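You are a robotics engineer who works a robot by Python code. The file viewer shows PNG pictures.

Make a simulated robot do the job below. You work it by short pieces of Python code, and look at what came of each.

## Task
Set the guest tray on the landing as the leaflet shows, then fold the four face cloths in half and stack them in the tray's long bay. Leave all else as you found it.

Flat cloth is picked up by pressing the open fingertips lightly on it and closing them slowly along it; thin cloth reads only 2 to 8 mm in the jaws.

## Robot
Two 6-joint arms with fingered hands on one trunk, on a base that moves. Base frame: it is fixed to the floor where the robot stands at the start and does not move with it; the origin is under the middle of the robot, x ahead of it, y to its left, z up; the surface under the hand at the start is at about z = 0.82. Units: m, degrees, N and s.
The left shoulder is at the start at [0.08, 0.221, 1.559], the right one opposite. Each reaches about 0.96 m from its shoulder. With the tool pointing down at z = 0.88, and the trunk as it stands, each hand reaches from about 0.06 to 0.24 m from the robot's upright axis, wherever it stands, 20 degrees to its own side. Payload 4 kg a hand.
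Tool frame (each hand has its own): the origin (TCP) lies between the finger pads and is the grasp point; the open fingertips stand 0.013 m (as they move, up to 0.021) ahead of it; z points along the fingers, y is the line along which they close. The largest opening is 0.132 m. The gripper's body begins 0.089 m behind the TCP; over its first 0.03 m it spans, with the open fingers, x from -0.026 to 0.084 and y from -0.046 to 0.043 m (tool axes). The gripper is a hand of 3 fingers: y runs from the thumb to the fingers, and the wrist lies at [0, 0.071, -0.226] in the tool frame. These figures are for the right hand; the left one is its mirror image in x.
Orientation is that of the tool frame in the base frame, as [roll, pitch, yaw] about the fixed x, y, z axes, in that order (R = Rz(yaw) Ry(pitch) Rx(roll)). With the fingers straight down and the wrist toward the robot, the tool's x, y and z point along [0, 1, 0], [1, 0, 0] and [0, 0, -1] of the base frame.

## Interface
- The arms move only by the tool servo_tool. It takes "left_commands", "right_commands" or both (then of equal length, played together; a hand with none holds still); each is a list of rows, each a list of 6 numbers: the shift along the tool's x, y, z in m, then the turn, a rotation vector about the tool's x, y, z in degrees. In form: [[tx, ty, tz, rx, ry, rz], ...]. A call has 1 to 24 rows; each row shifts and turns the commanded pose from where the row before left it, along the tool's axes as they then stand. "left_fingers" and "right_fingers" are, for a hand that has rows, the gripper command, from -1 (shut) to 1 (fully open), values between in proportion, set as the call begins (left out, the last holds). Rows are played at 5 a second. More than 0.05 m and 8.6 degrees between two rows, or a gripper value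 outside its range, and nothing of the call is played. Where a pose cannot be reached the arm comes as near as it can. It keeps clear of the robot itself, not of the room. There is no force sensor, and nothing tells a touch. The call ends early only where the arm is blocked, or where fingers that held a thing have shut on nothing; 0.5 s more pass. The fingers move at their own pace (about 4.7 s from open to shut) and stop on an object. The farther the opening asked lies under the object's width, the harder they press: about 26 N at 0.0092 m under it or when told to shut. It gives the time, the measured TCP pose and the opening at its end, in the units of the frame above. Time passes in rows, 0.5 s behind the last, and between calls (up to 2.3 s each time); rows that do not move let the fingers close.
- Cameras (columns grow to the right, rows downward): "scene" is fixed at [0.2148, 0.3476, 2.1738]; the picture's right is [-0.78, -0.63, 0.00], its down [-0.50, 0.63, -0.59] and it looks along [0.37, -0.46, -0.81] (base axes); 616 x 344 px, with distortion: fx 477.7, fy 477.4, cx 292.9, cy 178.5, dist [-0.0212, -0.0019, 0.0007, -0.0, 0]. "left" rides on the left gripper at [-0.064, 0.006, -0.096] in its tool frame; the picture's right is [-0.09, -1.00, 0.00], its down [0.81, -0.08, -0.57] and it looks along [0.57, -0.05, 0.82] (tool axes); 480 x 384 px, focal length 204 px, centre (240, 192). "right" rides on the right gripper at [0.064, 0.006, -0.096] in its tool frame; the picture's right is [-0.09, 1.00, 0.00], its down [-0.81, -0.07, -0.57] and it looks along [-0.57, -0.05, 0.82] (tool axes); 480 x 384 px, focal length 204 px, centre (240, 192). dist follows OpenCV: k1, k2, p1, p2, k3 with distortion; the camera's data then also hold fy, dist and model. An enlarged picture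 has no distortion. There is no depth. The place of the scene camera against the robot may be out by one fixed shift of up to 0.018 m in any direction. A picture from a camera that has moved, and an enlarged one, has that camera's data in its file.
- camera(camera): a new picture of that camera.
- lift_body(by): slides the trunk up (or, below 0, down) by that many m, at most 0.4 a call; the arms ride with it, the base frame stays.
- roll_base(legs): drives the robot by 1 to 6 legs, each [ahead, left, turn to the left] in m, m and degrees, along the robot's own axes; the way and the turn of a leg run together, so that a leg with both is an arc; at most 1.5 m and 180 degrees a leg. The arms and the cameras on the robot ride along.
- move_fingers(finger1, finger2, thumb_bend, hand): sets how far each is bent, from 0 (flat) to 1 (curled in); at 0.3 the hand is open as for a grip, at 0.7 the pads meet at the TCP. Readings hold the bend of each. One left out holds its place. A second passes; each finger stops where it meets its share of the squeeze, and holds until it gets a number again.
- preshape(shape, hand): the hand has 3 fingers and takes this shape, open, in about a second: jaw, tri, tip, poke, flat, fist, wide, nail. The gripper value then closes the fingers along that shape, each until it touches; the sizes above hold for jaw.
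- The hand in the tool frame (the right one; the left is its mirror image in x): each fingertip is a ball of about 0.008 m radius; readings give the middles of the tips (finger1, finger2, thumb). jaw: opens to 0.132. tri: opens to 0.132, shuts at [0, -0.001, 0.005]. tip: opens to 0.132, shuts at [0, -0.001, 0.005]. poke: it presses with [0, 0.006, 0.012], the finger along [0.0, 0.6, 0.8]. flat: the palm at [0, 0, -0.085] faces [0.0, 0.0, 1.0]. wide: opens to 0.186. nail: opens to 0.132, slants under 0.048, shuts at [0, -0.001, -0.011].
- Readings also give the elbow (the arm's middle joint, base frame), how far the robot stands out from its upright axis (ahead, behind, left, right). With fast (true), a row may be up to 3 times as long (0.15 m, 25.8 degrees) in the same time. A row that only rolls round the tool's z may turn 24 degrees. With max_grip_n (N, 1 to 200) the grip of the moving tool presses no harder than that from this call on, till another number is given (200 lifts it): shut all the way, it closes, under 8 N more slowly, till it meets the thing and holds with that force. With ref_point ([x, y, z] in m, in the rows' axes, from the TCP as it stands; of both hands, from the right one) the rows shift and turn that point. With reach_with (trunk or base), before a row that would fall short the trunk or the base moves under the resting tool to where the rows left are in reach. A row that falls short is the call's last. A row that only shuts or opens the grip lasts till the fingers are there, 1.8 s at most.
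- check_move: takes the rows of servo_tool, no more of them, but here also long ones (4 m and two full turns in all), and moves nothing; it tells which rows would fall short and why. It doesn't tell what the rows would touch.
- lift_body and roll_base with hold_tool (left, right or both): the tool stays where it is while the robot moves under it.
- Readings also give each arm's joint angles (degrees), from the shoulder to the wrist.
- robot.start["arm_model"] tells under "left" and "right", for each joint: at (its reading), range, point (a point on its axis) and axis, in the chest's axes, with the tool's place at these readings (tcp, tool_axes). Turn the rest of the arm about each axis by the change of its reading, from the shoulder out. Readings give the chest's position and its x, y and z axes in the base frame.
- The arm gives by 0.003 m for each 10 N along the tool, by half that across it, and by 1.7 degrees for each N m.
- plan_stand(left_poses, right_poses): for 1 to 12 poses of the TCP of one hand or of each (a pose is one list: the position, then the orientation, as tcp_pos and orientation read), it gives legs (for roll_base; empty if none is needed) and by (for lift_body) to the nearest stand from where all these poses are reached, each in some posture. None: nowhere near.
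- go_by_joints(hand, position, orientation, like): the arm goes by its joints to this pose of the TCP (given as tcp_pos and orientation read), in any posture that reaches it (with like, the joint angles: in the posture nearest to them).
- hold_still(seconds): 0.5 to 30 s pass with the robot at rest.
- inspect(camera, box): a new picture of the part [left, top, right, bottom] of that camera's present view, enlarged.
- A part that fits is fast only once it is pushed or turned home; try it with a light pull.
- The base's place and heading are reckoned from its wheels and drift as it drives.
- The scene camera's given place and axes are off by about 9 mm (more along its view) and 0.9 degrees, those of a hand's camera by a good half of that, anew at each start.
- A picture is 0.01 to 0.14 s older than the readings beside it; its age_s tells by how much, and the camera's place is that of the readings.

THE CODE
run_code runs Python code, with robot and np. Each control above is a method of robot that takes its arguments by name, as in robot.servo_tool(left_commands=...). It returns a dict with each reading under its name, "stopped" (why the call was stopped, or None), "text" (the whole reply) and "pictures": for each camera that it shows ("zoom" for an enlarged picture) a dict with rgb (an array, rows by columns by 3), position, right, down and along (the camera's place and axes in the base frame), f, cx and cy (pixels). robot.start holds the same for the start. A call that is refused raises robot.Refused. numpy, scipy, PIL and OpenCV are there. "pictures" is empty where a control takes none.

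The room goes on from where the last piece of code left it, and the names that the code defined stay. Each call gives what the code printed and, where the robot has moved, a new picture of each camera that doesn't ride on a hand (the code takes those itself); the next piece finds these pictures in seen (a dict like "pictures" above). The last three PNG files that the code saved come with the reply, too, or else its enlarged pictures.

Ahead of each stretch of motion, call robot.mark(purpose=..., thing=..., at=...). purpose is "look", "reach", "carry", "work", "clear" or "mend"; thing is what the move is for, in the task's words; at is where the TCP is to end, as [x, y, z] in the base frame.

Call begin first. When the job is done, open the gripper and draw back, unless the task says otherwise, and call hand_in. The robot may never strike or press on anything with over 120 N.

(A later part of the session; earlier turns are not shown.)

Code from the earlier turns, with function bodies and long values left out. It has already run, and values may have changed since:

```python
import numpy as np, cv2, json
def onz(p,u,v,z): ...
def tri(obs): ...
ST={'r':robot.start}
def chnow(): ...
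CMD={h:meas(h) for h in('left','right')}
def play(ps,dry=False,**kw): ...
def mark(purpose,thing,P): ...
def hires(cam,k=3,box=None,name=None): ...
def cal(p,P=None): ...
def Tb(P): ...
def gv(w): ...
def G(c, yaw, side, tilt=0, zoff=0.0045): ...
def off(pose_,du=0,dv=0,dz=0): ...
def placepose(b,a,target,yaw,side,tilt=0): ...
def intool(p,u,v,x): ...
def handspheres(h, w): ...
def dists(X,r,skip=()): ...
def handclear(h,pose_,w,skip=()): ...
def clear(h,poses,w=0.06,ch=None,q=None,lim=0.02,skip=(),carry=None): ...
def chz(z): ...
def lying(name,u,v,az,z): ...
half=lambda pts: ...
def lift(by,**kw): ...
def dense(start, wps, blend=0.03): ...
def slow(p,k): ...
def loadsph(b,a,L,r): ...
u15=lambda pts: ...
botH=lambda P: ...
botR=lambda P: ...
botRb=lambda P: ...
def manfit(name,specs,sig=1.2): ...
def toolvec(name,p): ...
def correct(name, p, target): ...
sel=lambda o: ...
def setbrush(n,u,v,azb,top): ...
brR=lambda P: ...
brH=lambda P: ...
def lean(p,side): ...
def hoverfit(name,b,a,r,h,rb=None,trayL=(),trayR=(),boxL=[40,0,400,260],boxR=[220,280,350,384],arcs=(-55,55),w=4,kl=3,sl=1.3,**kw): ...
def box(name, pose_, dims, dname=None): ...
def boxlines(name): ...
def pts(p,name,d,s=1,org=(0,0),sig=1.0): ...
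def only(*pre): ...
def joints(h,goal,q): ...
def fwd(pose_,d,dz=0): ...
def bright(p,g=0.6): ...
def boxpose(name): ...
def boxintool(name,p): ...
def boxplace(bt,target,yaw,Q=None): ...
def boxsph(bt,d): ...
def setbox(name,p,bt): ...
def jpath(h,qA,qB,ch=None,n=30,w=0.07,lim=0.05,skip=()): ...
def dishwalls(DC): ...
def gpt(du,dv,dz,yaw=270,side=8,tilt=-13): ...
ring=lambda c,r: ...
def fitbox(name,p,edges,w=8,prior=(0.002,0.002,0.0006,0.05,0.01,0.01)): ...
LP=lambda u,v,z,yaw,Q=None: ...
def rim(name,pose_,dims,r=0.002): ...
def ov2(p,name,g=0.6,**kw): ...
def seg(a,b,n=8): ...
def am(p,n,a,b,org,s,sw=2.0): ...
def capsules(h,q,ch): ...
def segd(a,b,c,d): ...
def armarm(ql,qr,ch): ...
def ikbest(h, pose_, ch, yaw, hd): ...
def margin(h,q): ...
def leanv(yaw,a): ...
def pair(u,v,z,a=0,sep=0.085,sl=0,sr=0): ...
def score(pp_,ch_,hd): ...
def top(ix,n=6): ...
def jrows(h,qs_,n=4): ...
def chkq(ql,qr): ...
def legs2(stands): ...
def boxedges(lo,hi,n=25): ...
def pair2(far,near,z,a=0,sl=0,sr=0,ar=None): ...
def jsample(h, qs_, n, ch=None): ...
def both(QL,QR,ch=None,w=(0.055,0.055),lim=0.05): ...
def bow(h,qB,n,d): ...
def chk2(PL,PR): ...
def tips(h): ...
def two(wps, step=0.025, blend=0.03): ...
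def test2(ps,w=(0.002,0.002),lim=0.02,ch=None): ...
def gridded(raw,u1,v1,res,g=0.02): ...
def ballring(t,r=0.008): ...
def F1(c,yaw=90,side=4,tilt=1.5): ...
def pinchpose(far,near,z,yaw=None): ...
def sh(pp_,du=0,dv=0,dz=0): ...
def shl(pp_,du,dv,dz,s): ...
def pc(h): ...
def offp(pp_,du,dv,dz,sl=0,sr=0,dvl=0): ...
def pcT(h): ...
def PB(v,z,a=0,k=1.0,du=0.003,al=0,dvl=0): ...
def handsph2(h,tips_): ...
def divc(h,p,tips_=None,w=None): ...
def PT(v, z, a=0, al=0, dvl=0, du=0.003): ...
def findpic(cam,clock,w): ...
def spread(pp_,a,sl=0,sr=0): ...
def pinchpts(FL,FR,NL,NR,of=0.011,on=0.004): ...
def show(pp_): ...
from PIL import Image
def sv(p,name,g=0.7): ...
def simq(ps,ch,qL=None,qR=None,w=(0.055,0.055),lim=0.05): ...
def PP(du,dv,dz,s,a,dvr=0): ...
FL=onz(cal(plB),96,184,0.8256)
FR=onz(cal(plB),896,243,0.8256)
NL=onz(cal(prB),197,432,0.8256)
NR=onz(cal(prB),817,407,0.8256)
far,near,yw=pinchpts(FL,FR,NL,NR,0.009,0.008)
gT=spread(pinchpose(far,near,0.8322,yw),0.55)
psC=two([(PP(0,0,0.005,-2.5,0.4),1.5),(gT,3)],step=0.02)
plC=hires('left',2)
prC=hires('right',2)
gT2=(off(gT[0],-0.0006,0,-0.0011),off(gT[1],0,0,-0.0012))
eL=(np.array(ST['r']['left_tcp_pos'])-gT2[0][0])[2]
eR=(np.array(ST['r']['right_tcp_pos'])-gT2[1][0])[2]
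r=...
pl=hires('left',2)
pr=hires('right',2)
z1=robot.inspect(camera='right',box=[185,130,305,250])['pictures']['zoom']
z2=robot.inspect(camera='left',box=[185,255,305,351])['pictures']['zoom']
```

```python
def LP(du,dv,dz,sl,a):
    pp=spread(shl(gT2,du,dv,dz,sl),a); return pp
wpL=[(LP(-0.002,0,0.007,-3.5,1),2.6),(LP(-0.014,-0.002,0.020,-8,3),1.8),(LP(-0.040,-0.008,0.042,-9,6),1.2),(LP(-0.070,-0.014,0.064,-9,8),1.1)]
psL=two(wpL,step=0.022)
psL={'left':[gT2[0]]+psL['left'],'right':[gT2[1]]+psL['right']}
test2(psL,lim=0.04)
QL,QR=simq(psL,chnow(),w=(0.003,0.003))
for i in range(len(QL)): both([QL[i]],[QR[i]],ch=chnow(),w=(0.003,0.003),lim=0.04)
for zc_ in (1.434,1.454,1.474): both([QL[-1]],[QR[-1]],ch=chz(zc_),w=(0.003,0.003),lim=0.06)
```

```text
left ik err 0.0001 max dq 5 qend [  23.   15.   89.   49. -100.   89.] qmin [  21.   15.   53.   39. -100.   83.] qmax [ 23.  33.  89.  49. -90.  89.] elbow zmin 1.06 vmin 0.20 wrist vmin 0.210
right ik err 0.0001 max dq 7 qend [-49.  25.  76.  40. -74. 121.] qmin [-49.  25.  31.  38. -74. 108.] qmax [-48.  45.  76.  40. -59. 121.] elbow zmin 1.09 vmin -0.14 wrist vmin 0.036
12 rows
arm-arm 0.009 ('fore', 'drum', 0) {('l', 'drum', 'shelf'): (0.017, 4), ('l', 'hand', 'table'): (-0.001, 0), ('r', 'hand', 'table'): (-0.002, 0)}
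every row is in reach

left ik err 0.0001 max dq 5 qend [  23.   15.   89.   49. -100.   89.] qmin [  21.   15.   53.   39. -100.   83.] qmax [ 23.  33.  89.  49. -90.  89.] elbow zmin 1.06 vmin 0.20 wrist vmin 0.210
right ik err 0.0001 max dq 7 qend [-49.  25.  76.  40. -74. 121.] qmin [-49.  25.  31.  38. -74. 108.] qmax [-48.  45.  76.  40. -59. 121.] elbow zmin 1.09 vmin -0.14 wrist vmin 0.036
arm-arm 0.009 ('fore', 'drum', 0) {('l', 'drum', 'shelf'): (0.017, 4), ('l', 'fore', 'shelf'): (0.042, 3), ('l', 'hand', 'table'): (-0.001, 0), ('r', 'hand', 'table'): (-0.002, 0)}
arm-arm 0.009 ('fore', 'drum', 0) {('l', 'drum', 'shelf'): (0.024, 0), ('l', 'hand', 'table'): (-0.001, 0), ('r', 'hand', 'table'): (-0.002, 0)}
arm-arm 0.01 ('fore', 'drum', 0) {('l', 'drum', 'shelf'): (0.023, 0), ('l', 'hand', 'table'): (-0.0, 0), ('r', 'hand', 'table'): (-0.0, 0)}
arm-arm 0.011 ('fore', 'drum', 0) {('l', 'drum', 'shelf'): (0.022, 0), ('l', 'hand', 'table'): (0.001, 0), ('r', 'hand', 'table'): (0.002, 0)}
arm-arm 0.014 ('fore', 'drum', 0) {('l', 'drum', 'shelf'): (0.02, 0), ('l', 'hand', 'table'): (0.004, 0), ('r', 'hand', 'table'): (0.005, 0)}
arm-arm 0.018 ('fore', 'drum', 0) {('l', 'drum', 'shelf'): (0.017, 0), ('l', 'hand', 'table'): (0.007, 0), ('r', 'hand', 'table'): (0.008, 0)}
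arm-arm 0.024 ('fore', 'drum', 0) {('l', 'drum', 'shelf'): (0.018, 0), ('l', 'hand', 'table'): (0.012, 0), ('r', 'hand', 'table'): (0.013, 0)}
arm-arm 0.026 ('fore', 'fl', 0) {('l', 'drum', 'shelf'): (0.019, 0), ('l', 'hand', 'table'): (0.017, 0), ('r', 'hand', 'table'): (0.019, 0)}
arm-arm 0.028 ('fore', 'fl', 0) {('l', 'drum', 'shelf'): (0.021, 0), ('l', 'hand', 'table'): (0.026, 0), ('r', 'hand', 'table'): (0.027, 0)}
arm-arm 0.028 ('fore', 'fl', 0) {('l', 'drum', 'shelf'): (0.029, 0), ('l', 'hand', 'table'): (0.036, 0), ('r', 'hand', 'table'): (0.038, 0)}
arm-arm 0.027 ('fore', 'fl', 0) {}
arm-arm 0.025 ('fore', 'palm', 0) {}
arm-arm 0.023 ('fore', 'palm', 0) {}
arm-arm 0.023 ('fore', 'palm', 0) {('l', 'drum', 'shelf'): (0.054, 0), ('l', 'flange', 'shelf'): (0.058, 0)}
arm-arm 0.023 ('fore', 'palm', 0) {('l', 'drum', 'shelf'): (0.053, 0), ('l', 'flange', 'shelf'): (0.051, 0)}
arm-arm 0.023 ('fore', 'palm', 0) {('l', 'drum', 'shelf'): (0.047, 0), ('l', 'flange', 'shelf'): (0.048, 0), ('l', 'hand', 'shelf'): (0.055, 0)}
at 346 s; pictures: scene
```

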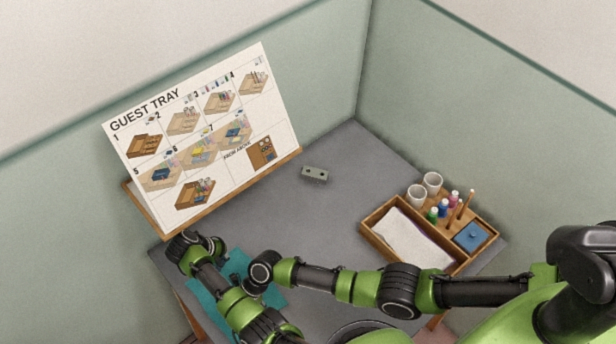

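```python
mark('work','teal face cloth (fold in half)',psL['left'][-1][0]+np.array([0,0,0.06]))
r=play(psL,left_fingers=-1,right_fingers=-1,max_grip_n=13)
plM=hires('left',2); prM=hires('right',2)
if r['stopped'] is None:
    r=lift(0.06)
pl=hires('left',2); pr=hires('right',2)
sv(plM,'plM.png'); sv(pl,'pl.png'); sv(pr,'pr.png')
print(pc('left'),pc('right'),pcT('left'),pcT('right'))
```

```text
left T [0.708  0.1267 0.8992] err mm [ 0.3 -0.1 -0.4] deg 0.27 w 0.0033 q [  24.   15.   90.   50. -100.   89.]
right T [0.5299 0.135  0.9   ] err mm [-0.6 -0.2  0.5] deg 0.32 w 0.0018 q [-49.  24.  77.  39. -74. 122.]
stopped None clock 348.9 chest z 1.4136
left T [0.708  0.1272 0.9583] err mm [ 0.3  0.4 -1.3] deg 0.34 w 0.0033 q [  24.   15.   90.   50. -100.   89.]
right T [0.5303 0.1353 0.9595] err mm [-0.2  0.1  0. ] deg 0.27 w 0.0018 q [-49.  24.  77.  39. -74. 122.]
stopped None clock 350.3 chest z 1.4735
[0.70910333 0.13100309 0.95384688] [0.52956916 0.13554232 0.95425223] [-0.00015  0.00445  0.00395] [-0.00075   0.0005    0.005225]
at 353 s; pictures: scene, plM.png, pl.png, pr.png
```

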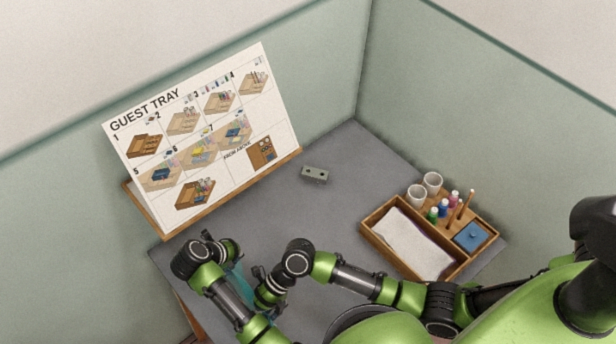

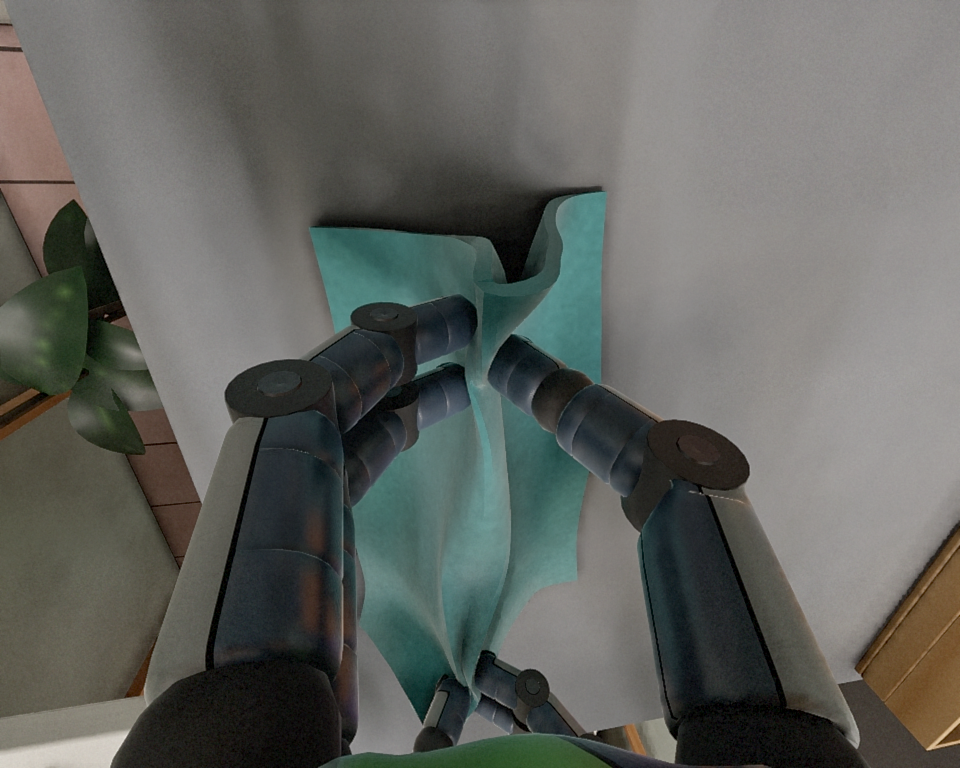

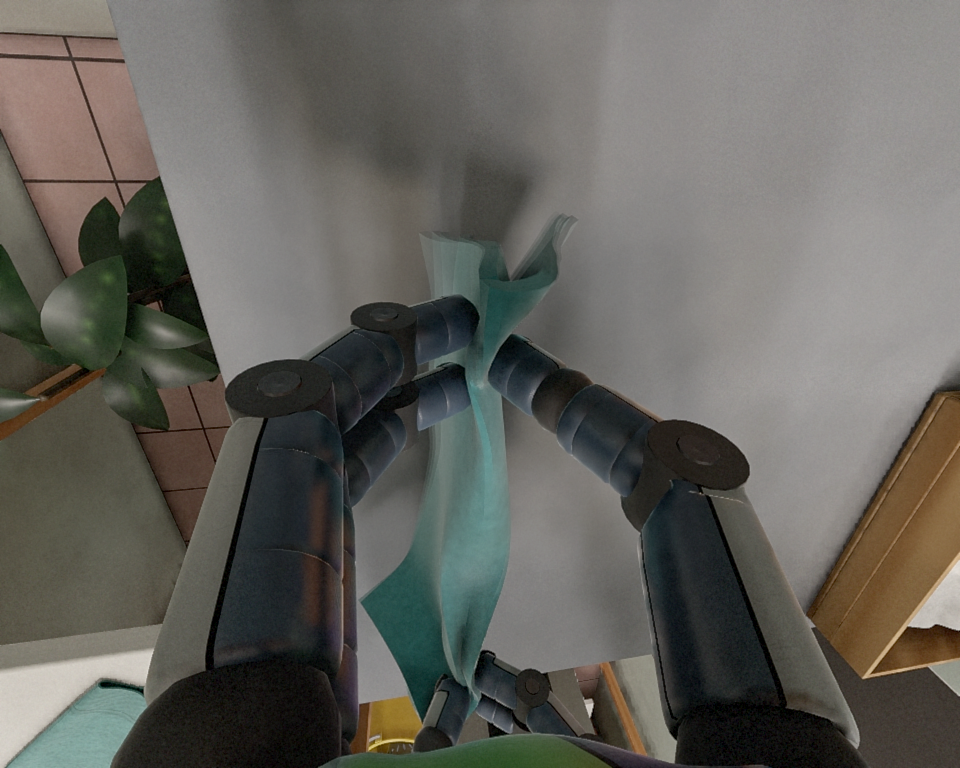

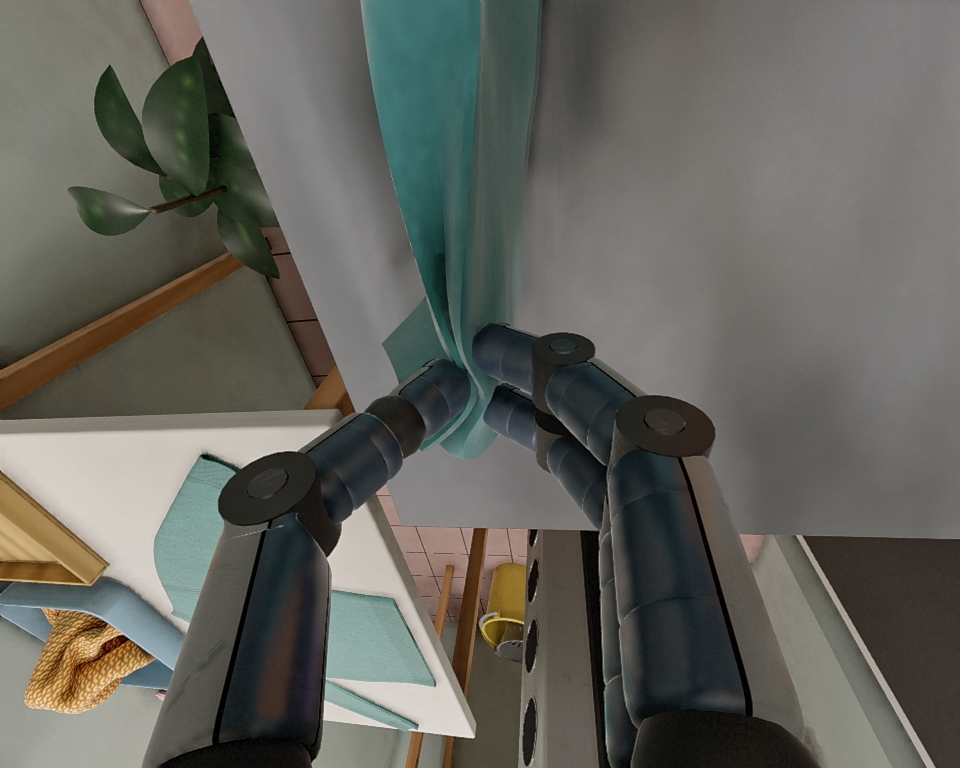

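```python
PCL,PCR=pcT('left'),pcT('right')
SEP=0.5*np.linalg.norm(pc('left')-pc('right')); print(SEP)
wp=[(PB(-0.04,0.960,2,0.6,du=0.055),0.72),
    (PB(-0.205,0.962,6,0.75,du=0.002),0.75),
    (PB(-0.285,0.960,10,0.9,du=0.001),1.15),
    (PB(-0.338,0.928,10,dvl=0.001,du=0.001),1.35),
    (PB(-0.364,0.903,8,dvl=0.003,du=0.001),1.7),
    (PB(-0.382,0.890,7,dvl=0.004,du=0.001),2.2),
    (PB(-0.400,0.8855,6,dvl=0.005,du=0.001),2.2)]
ps=two(wp,step=0.027,blend=0.05)
test2(ps,lim=0.03)
for a,b in zip(ps['left'],ps['right']): print(np.round(Tb(a[0]),4),np.round(Tb(b[0]),4), divc('left',a,w=0.003),divc('right',b,w=0.003))
pl=hires('left',2); pr=hires('right',2)
sv(pl,'pl.png')
```

```text
0.08979600443822382
left ik err 0.0000 max dq 5 qend [-40.  35.  48.  25. -41. 133.] qmin [-40.   5.  48.  25. -99.  91.] qmax [ 22.  35. 106.  48. -41. 135.] elbow zmin 1.10 vmin -0.02 wrist vmin -0.305
right ik err 0.0001 max dq 7 qend [  21.   -7.  107.   35. -110.   65.] qmin [ -48.  -15.   80.   32. -110.   65.] qmax [ 21.  22. 127.  39. -76. 123.] elbow zmin 1.10 vmin -0.24 wrist vmin -0.441
24 rows
arm-arm 0.024 ('fore', 'palm', 0) {('l', 'hand', 'divider'): (0.012, 23), ('r', 'hand', 'divider'): (0.014, 23), ('l', 'hand', 'cup1'): (0.025, 23), ('r', 'hand', 'bayN'): (0.03, 23)}
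every row is in reach

[0.6985 0.1131 0.96  ] [0.5211 0.1213 0.96  ] (0.5345, 0.5551) (0.5224, 0.5351)
[0.681  0.0873 0.9606] [0.5035 0.0949 0.9608] (0.5062, 0.5258) (0.4983, 0.5116)
[0.6605 0.0569 0.9614] [0.4827 0.0639 0.9618] (0.4735, 0.4917) (0.47, 0.485)
[0.64   0.0264 0.9622] [0.4619 0.0329 0.9629] (0.4414, 0.458) (0.442, 0.4597)
[ 0.6199 -0.0041  0.963 ] [0.4415 0.0017 0.9639] (0.41, 0.4247) (0.4141, 0.4358)
[ 0.602  -0.0355  0.9637] [ 0.4235 -0.0302  0.9647] (0.3786, 0.3914) (0.3852, 0.4123)
[ 0.5867 -0.068   0.9643] [ 0.408  -0.0629  0.9654] (0.3474, 0.3591) (0.3544, 0.3876)
[ 0.574  -0.1014  0.9649] [ 0.3952 -0.0964  0.9659] (0.3155, 0.3267) (0.3223, 0.3617)
[ 0.5629 -0.1355  0.9653] [ 0.3842 -0.1305  0.9663] (0.2832, 0.2937) (0.29, 0.3357)
[ 0.5522 -0.1694  0.9658] [ 0.3734 -0.1644  0.9667] (0.2515, 0.2609) (0.2583, 0.3115)
[ 0.5442 -0.2005  0.966 ] [ 0.3655 -0.1954  0.9668] (0.2229, 0.2312) (0.2297, 0.29)
[ 0.5398 -0.228   0.9658] [ 0.3611 -0.2229  0.9666] (0.1981, 0.2053) (0.2049, 0.2709)
[ 0.5386 -0.2522  0.9654] [ 0.3599 -0.2471  0.9661] (0.1768, 0.1827) (0.1835, 0.2536)
[ 0.5384 -0.2747  0.9637] [ 0.3597 -0.2697  0.9642] (0.1569, 0.1615) (0.1635, 0.2375)
[ 0.5382 -0.2949  0.9585] [ 0.3595 -0.2901  0.959 ] (0.1373, 0.1411) (0.1436, 0.2227)
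[ 0.5381 -0.3128  0.9498] [ 0.3594 -0.3081  0.9503] (0.1176, 0.1214) (0.1236, 0.209)
[ 0.5381 -0.3293  0.9395] [ 0.3594 -0.325   0.94  ] (0.098, 0.1025) (0.1038, 0.1967)
[ 0.5381 -0.3435  0.9289] [ 0.3594 -0.3397  0.9294] (0.0803, 0.0858) (0.0857, 0.1865)
[ 0.5381 -0.3548  0.918 ] [ 0.3594 -0.3519  0.9186] (0.0645, 0.072) (0.0694, 0.1786)
[ 0.5381 -0.3651  0.9078] [ 0.3594 -0.363   0.9085] (0.05, 0.0602) (0.0543, 0.1723)
[ 0.5381 -0.3747  0.9   ] [ 0.3594 -0.3732  0.9007] (0.0375, 0.0495) (0.0412, 0.1674)
[ 0.5381 -0.3846  0.8941] [ 0.3594 -0.3837  0.8948] (0.0258, 0.0388) (0.0289, 0.1629)
[ 0.5381 -0.394   0.8912] [ 0.3594 -0.3936  0.892 ] (0.0159, 0.0289) (0.0187, 0.1591)
[ 0.5381 -0.399   0.8898] [ 0.3594 -0.399   0.8907] (0.0108, 0.0237) (0.0134, 0.1572)
at 354 s; pictures: scene, pl.png
```

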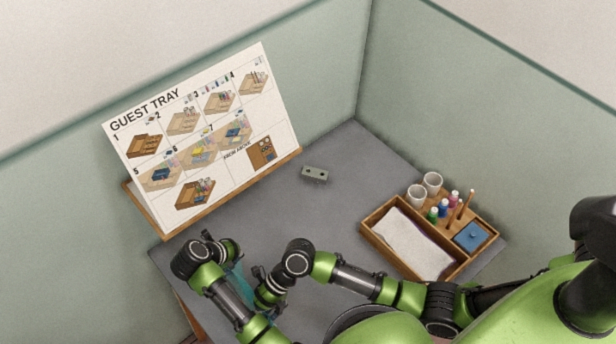

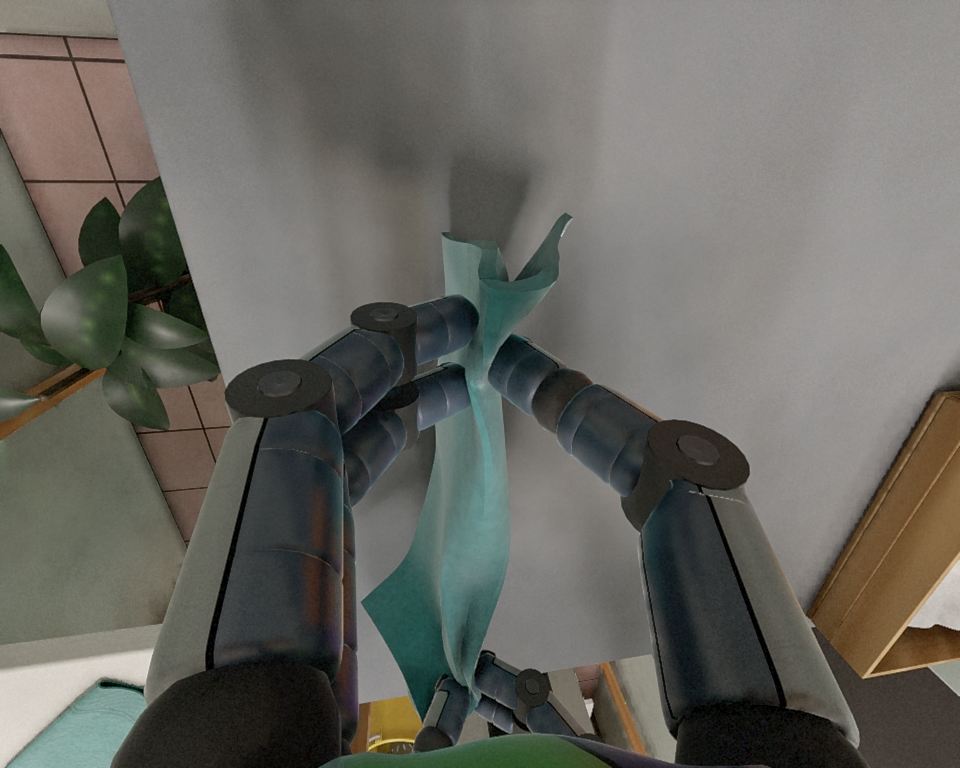

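```python
mark('carry','teal face cloth',ps['left'][-1][0])
r=play(ps,left_fingers=-1,right_fingers=-1,max_grip_n=13)
pl=hires('left',2); pr=hires('right',2)
sv(pl,'pl.png'); sv(pr,'pr.png')
z=robot.inspect(camera='scene',box=[350,170,510,310])['pictures']['zoom']
sv(z,'z.png',0.8)
print(pc('left'),pc('right'))
```

```text
left T [ 0.5364 -0.4011  0.8905] err mm [-1.7 -2.   0.7] deg 0.49 w 0.0033 q [-40.  33.  51.  26. -42. 133.]
right T [ 0.3573 -0.3996  0.8913] err mm [-2.  -0.7  0.6] deg 0.21 w 0.0018 q [  20.   -8.  109.   35. -110.   65.]
stopped None clock 359.4 chest z 1.4733
[ 0.53705984 -0.39708248  0.88613428] [ 0.35770483 -0.40048814  0.88695964]
at 363 s; pictures: scene, pl.png, pr.png, z.png
```

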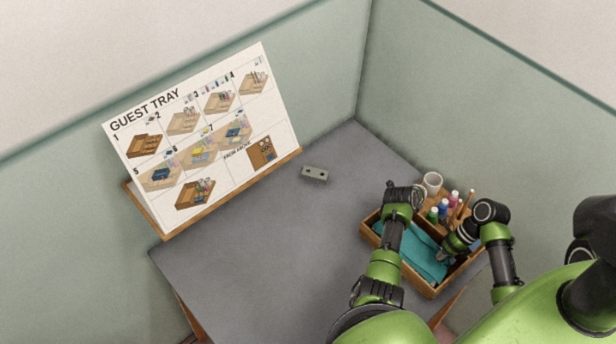

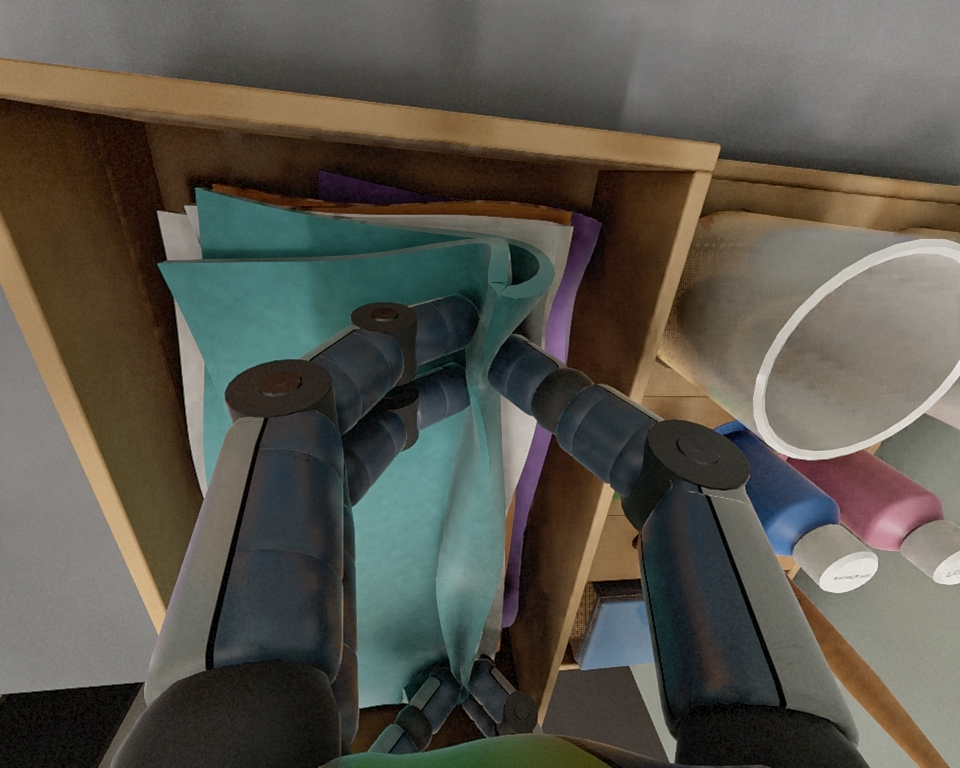

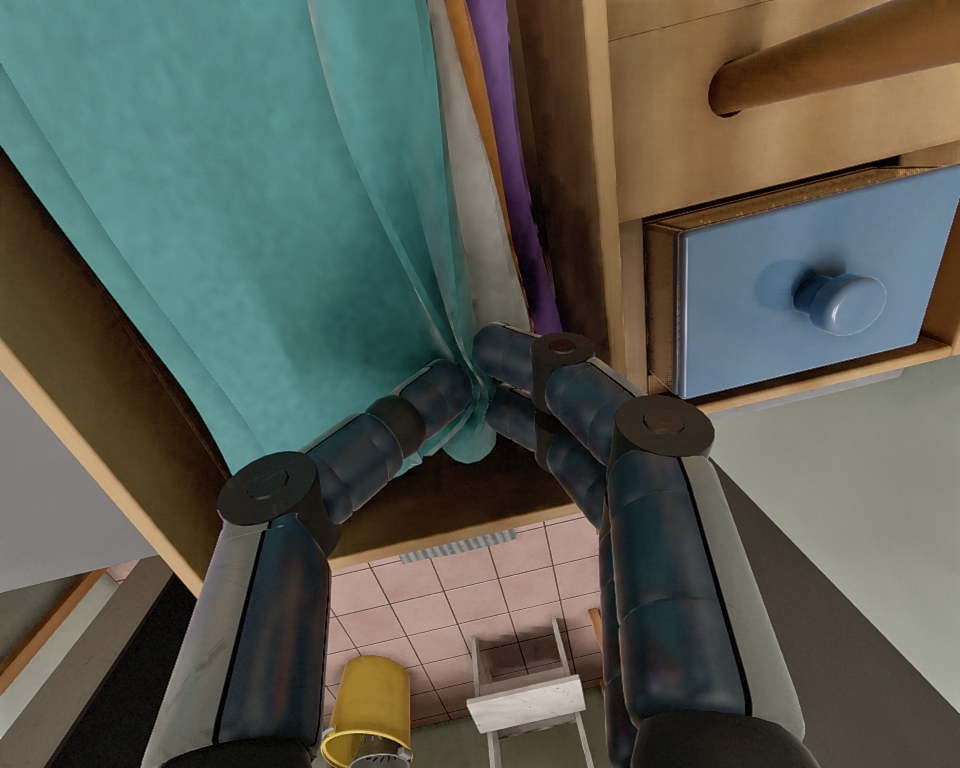

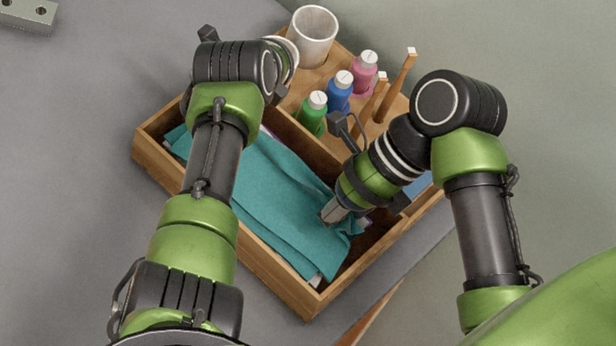

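```python
rel=PT(-0.3995,0.8865,7,al=2,dvl=0.002,du=0.001)
ps0={'left':[rel[0]]*4,'right':[rel[1]]*4}
ex=[(PT(-0.4065,0.8895,16,dvl=0.002,du=0.001),2.2),(PT(-0.412,0.899,22,dvl=0.003,du=0.001),2.0),(PT(-0.408,0.922,20,dvl=0.003,du=0.001),1.4),(PT(-0.383,0.948,15),1.0)]
sav=dict(CMD)
CMD['left'],CMD['right']=rel
psx=two(ex,step=0.026)
CMD.update(sav)
test2({'left':ps0['left']+psx['left'],'right':ps0['right']+psx['right']},w=(0.021,0.021))
cl=[divc('left',a,w=0.021)+divc('right',b,w=0.021) for a,b in zip([rel[0]]+psx['left'],[rel[1]]+psx['right'])]
print(cl)
assert min(min(c) for c in cl)>0.004
mark('clear','teal face cloth',psx['left'][-1][0])
r=play(ps0,left_fingers=gv(0.021),right_fingers=gv(0.021))
r=play(psx)
pl=hires('left',2); pr=hires('right',2)
sv(pl,'pl.png'); sv(pr,'pr.png')
z=robot.inspect(camera='scene',box=[350,170,510,310])['pictures']['zoom']
sv(z,'z.png',0.8)
```

```text
left ik err 0.0000 max dq 6 qend [-37.  25.  71.  30. -48. 133.] qmin [-39.  25.  52.  29. -48. 118.] qmax [-37.  32.  71.  45. -34. 133.] elbow zmin 1.15 vmin -0.01 wrist vmin -0.292
right ik err 0.0001 max dq 3 qend [  12.  -10.  121.   28. -113.   75.] qmin [  12.  -11.  108.   21. -113.   65.] qmax [  20.   -8.  121.   34. -103.   75.] elbow zmin 1.10 vmin -0.22 wrist vmin -0.437
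16 rows
arm-arm 0.045 ('fl', 'cam', 11) {('l', 'hand', 'divider'): (0.008, 7), ('r', 'hand', 'divider'): (0.008, 10), ('l', 'hand', 'cup1'): (0.019, 10)}
every row is in reach

[(0.0095, 0.0222, 0.0087, 0.1565), (0.0093, 0.0219, 0.0085, 0.1564), (0.0089, 0.0215, 0.0083, 0.156), (0.0085, 0.0208, 0.0079, 0.1556), (0.0079, 0.0201, 0.0076, 0.1552), (0.0076, 0.0193, 0.0076, 0.1548), (0.0082, 0.0187, 0.0078, 0.1544), (0.0101, 0.0183, 0.0078, 0.1539), (0.0112, 0.0187, 0.0087, 0.1535), (0.0198, 0.0221, 0.0168, 0.1538), (0.0368, 0.0326, 0.034, 0.1568), (0.0544, 0.0488, 0.0526, 0.1624), (0.064, 0.0579, 0.0629, 0.1661)]
left T [ 0.5379 -0.3988  0.8918] err mm [-0.2 -2.   0.9] deg 0.36 w 0.021 q [-39.  31.  54.  28. -41. 131.]
right T [ 0.358  -0.3998  0.8911] err mm [-0.7 -0.9  0.2] deg 0.40 w 0.0219 q [  20.   -8.  109.   34. -110.   65.]
stopped None clock 368.0 chest z 1.4733
left T [ 0.5398 -0.3824  0.9533] err mm [-0.3 -0.5  1. ] deg 0.12 w 0.021 q [-37.  24.  73.  30. -49. 134.]
right T [ 0.3595 -0.3827  0.9518] err mm [-1.3 -1.  -0.5] deg 0.21 w 0.0219 q [  12.  -10.  122.   28. -113.   74.]
stopped None clock 371.5 chest z 1.4733
at 371 s; pictures: scene, pl.png, pr.png, z.png
```

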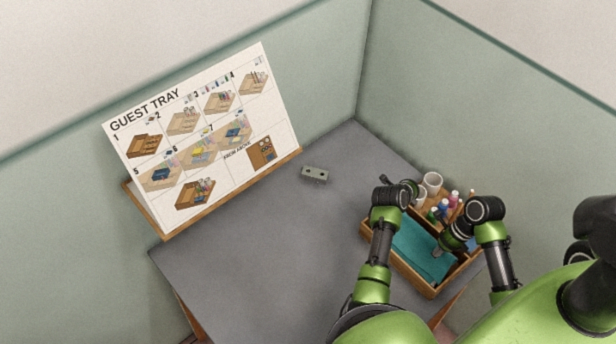

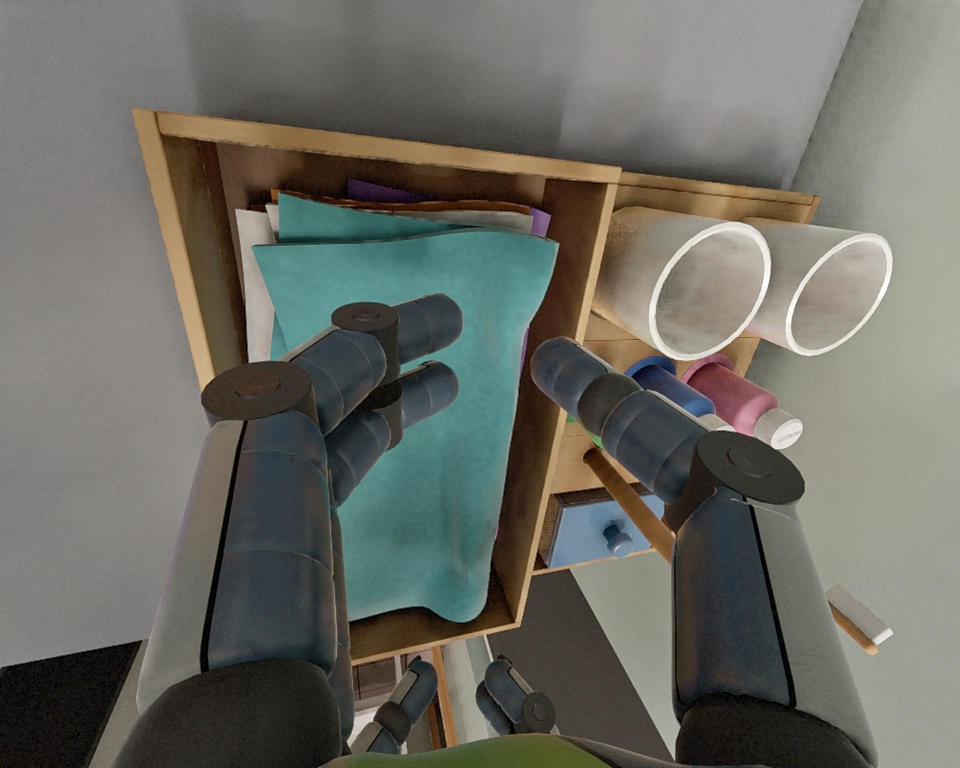

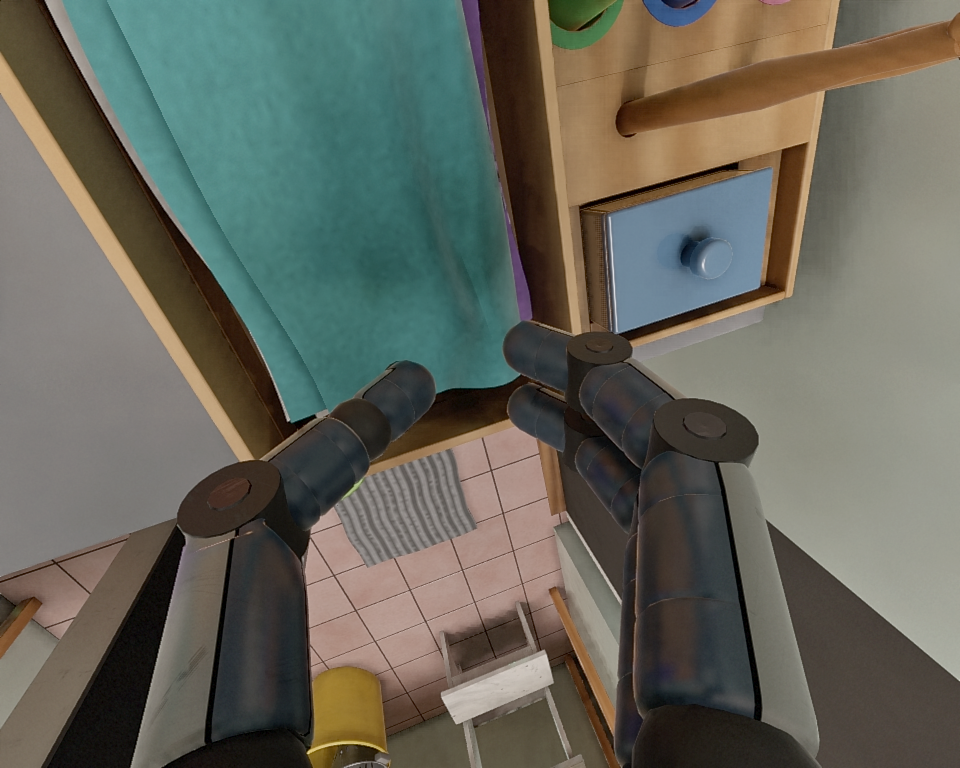

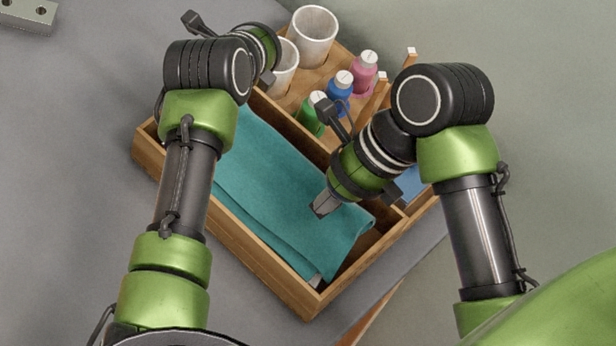

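```python
z1=robot.inspect(camera='left',box=[165,240,285,336])['pictures']['zoom']; sv(z1,'z1.png',0.65)
z2=robot.inspect(camera='scene',box=[420,245,470,295])['pictures']['zoom']; sv(z2,'z2.png',0.7)
z3=robot.inspect(camera='left',box=[105,70,295,150])['pictures']['zoom']; sv(z3,'z3.png',0.65)
for nm,p,px in (('FL low',pl,(279,195)),('FL top',pl,(253,246)),('fold far',pl,(558,243)),('NL low',pr,(290,421)),('NL top',pr,(327,408))):
    print(nm, np.round(onz(cal(p),px[0],px[1],0.867),4))
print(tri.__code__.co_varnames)
try:
    print(tri([(cal(pl),478,617),(cal(pr),505,383)]))
except Exception as e: print(e)
print(robot.start['left_tcp_pos'],robot.start['left_orientation'],robot.start['right_tcp_pos'],robot.start['right_orientation'])
```

```text
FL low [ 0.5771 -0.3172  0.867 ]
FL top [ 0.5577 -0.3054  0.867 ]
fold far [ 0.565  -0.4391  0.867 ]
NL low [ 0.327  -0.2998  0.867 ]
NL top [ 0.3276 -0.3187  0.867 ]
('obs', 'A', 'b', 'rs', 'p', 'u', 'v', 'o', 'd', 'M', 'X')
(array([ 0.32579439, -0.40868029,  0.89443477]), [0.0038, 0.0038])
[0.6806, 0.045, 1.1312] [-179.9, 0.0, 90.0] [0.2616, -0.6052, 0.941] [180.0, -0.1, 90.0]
at 371 s; pictures: z1.png, z2.png, z3.png
```

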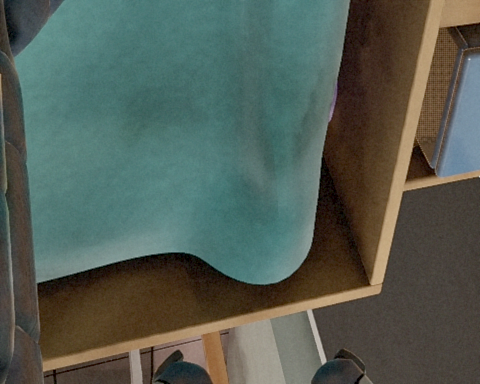

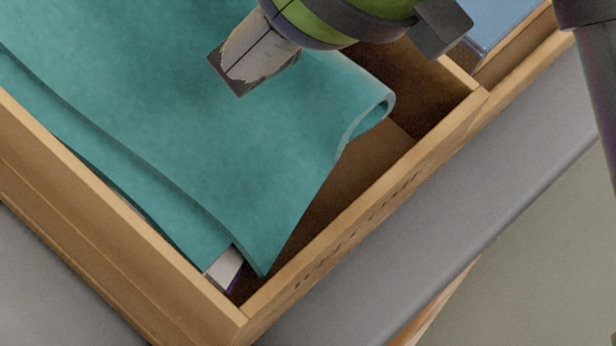

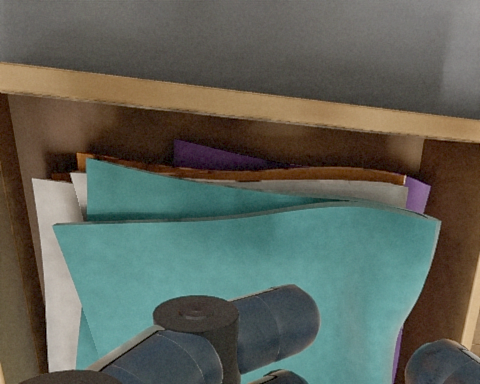

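```python
z2['cam']='scene'
a=Tb(onz(z2,262,276,0.872)); b=Tb(onz(z2,202,272,0.866)); print(a,b,np.linalg.norm((a-b)[:2]))
print('rim corner',Tb(onz(z2,245,320,0.8935)), 'loop top',Tb(onz(z2,390,92,0.885)))
# way out: left to the free left part of the table, right drawn toward the body
endL=G((0.46,0.10,1.00),90,-4,0); endR=G((0.37,-0.14,1.00),270,4,0)
show((endL,endR))
wpE=[(PT(-0.30,0.975,10),1.0),((endL,endR),0.9)]
psE=two(wpE,step=0.034,blend=0.06)
test2(psE,w=(0.132,0.132),lim=0.05)
for a,b in list(zip(psE['left'],psE['right'])): print(np.round(Tb(a[0]),3),np.round(Tb(b[0]),3))
```

```text
[ 0.30720461 -0.30407846  0.872     ] [ 0.32536157 -0.28907168  0.866     ] 0.023555864329626433
rim corner [ 0.29626177 -0.27237821  0.8935    ] loop top [ 0.32578132 -0.40559789  0.885     ]
    [0.4597 0.1    1.0045] z [ 0.07   0.    -0.998] y [0. 1. 0.]
    [ 0.3697 -0.14    1.0045] z [ 0.07  -0.    -0.998] y [-0. -1.  0.]
left ik err 0.0000 max dq 7 qend [  15.  -18.  136.   41. -106.  108.] qmin [ -36.  -18.   75.   27. -106.  108.] qmax [ 15.  23. 136.  41. -51. 136.] elbow zmin 1.10 vmin 0.04 wrist vmin -0.244
right ik err 0.0001 max dq 5 qend [ -23.  -10.  129.   42. -106.  110.] qmin [ -23.  -13.  122.   29. -113.   77.] qmax [  10.  -10.  129.   42. -106.  110.] elbow zmin 1.10 vmin -0.23 wrist vmin -0.377
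15 rows
arm-arm 0.046 ('fl', 'cam', 3) {('l', 'hand', 'bayL'): (0.032, 0), ('l', 'hand', 'bayF'): (0.049, 0), ('l', 'hand', 'cup1'): (0.046, 0), ('r', 'hand', 'bayL'): (0.034, 0)}
every row is in reach

[ 0.54  -0.368  0.957] [ 0.361 -0.367  0.957]
[ 0.54  -0.341  0.966] [ 0.361 -0.341  0.966]
[ 0.539 -0.308  0.975] [ 0.361 -0.312  0.975]
[ 0.535 -0.274  0.981] [ 0.361 -0.29   0.981]
[ 0.528 -0.238  0.983] [ 0.362 -0.275  0.983]
[ 0.52  -0.201  0.986] [ 0.363 -0.26   0.986]
[ 0.513 -0.165  0.988] [ 0.364 -0.246  0.988]
[ 0.506 -0.129  0.99 ] [ 0.365 -0.231  0.99 ]
[ 0.498 -0.092  0.992] [ 0.365 -0.217  0.992]
[ 0.491 -0.056  0.995] [ 0.366 -0.202  0.995]
[ 0.484 -0.02   0.997] [ 0.367 -0.188  0.997]
[0.477 0.016 0.999] [ 0.368 -0.173  0.999]
[0.469 0.053 1.002] [ 0.369 -0.159  1.002]
[0.463 0.084 1.003] [ 0.369 -0.147  1.003]
[0.46  0.1   1.004] [ 0.37  -0.14   1.004]
at 371 s; pictures: scene
```

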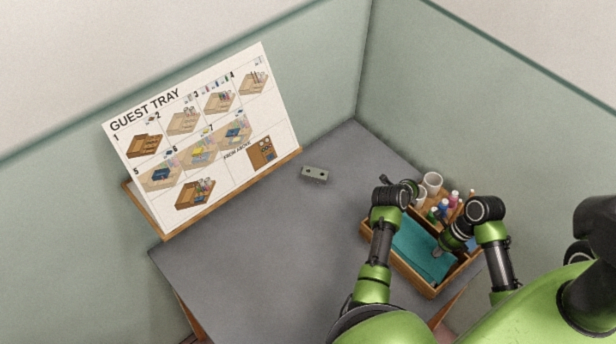

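```python
endL=G((0.46,0.14,1.00),90,-4,0); endR=G((0.37,-0.09,1.00),270,4,0)
wpE=[(PT(-0.30,0.975,10),1.0),((endL,endR),0.9)]
psE=two(wpE,step=0.034,blend=0.06)
test2(psE,w=(0.132,0.132),lim=0.05)
mark('clear','guest tray',endL[0])
r=play(psE,left_fingers=1,right_fingers=1,max_grip_n=200)
z=robot.inspect(camera='scene',box=[350,165,510,305])['pictures']['zoom']; sv(z,'z.png',0.8)
zl=robot.inspect(camera='scene',box=[95,35,310,240])['pictures']['zoom']; sv(zl,'zl.png',0.9)
pr=hires('right',2); sv(pr,'pr.png')
```

```text
left ik err 0.0000 max dq 7 qend [  24.  -18.  135.   44. -111.  102.] qmin [ -36.  -18.   75.   27. -111.  102.] qmax [ 24.  23. 135.  44. -51. 136.] elbow zmin 1.10 vmin 0.04 wrist vmin -0.244
right ik err 0.0000 max dq 5 qend [ -32.   -8.  127.   39. -101.  116.] qmin [ -32.  -13.  122.   29. -113.   77.] qmax [  10.   -8.  130.   39. -101.  116.] elbow zmin 1.10 vmin -0.24 wrist vmin -0.377
16 rows
arm-arm 0.046 ('fl', 'cam', 3) {('l', 'hand', 'bayL'): (0.032, 0), ('l', 'hand', 'bayF'): (0.049, 0), ('l', 'hand', 'cup1'): (0.046, 0), ('r', 'hand', 'bayL'): (0.034, 0)}
every row is in reach

left T [0.4603 0.1411 1.0042] err mm [ 0.6  1.1 -0.3] deg 0.23 w 0.132 q [  25.  -18.  136.   44. -112.  101.]
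right T [ 0.3687 -0.0906  1.0048] err mm [-0.9 -0.6  0.3] deg 0.25 w 0.1317 q [ -33.   -9.  128.   38. -101.  116.]
stopped None clock 375.9 chest z 1.4733
at 376 s; pictures: scene, z.png, zl.png, pr.png
```

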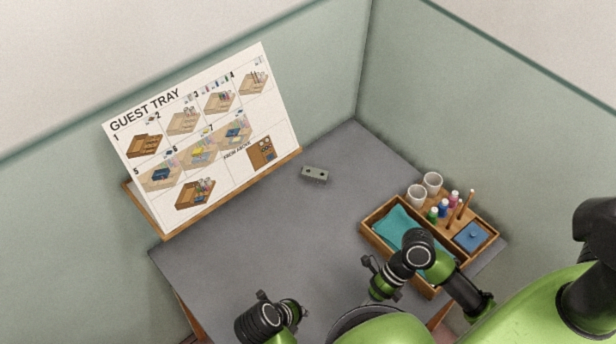

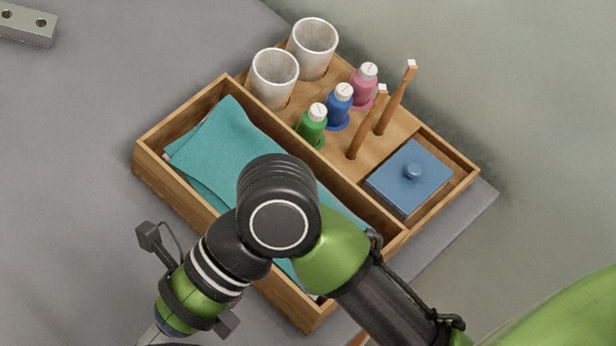

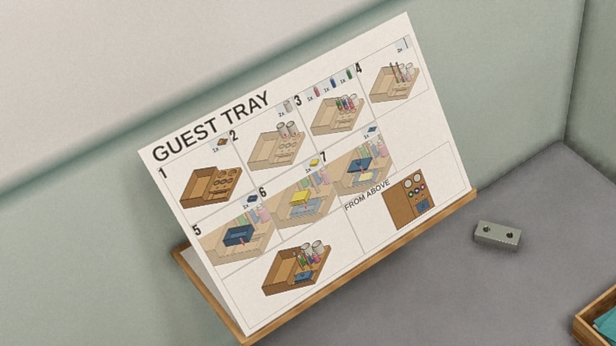

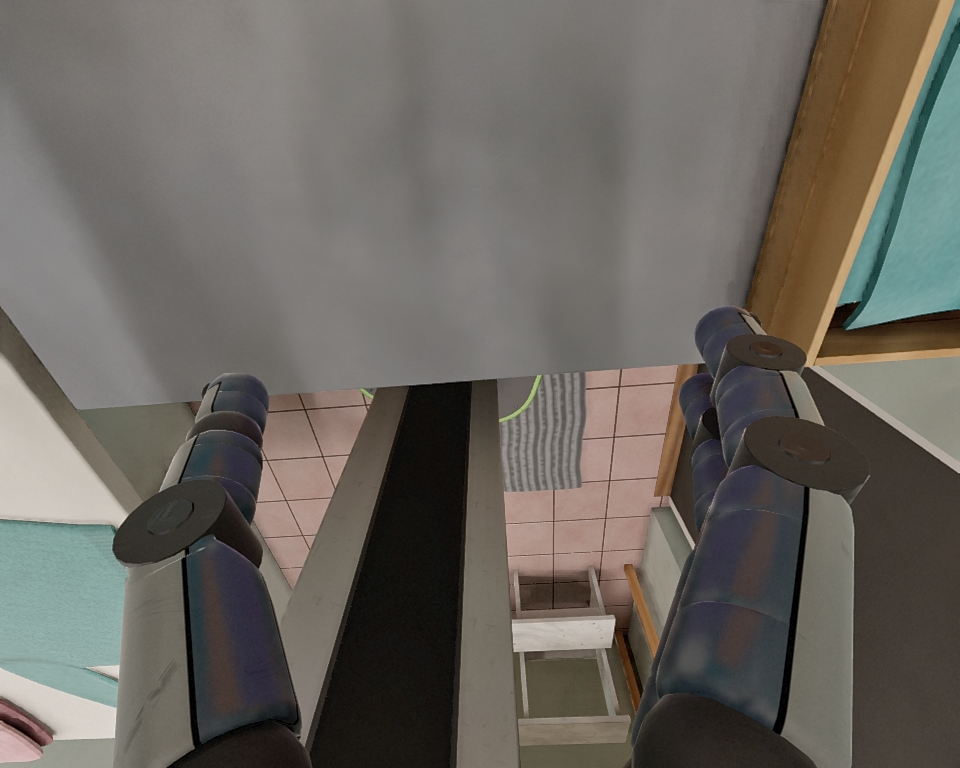

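```python
a=robot.start['pictures']['scene']['rgb']; b=robot.camera(camera='scene')['pictures']['scene']['rgb']
Image.fromarray(np.vstack([a,b])).resize((1232,1376),Image.LANCZOS).save('cmp.png')
zl=robot.inspect(camera='scene',box=[232,128,292,178])['pictures']['zoom']; sv(zl,'zl.png',0.9)
zt=robot.inspect(camera='scene',box=[395,165,505,265])['pictures']['zoom']; sv(zt,'zt.png',0.8)
```

```text
at 376 s; pictures: cmp.png, zl.png, zt.png
```

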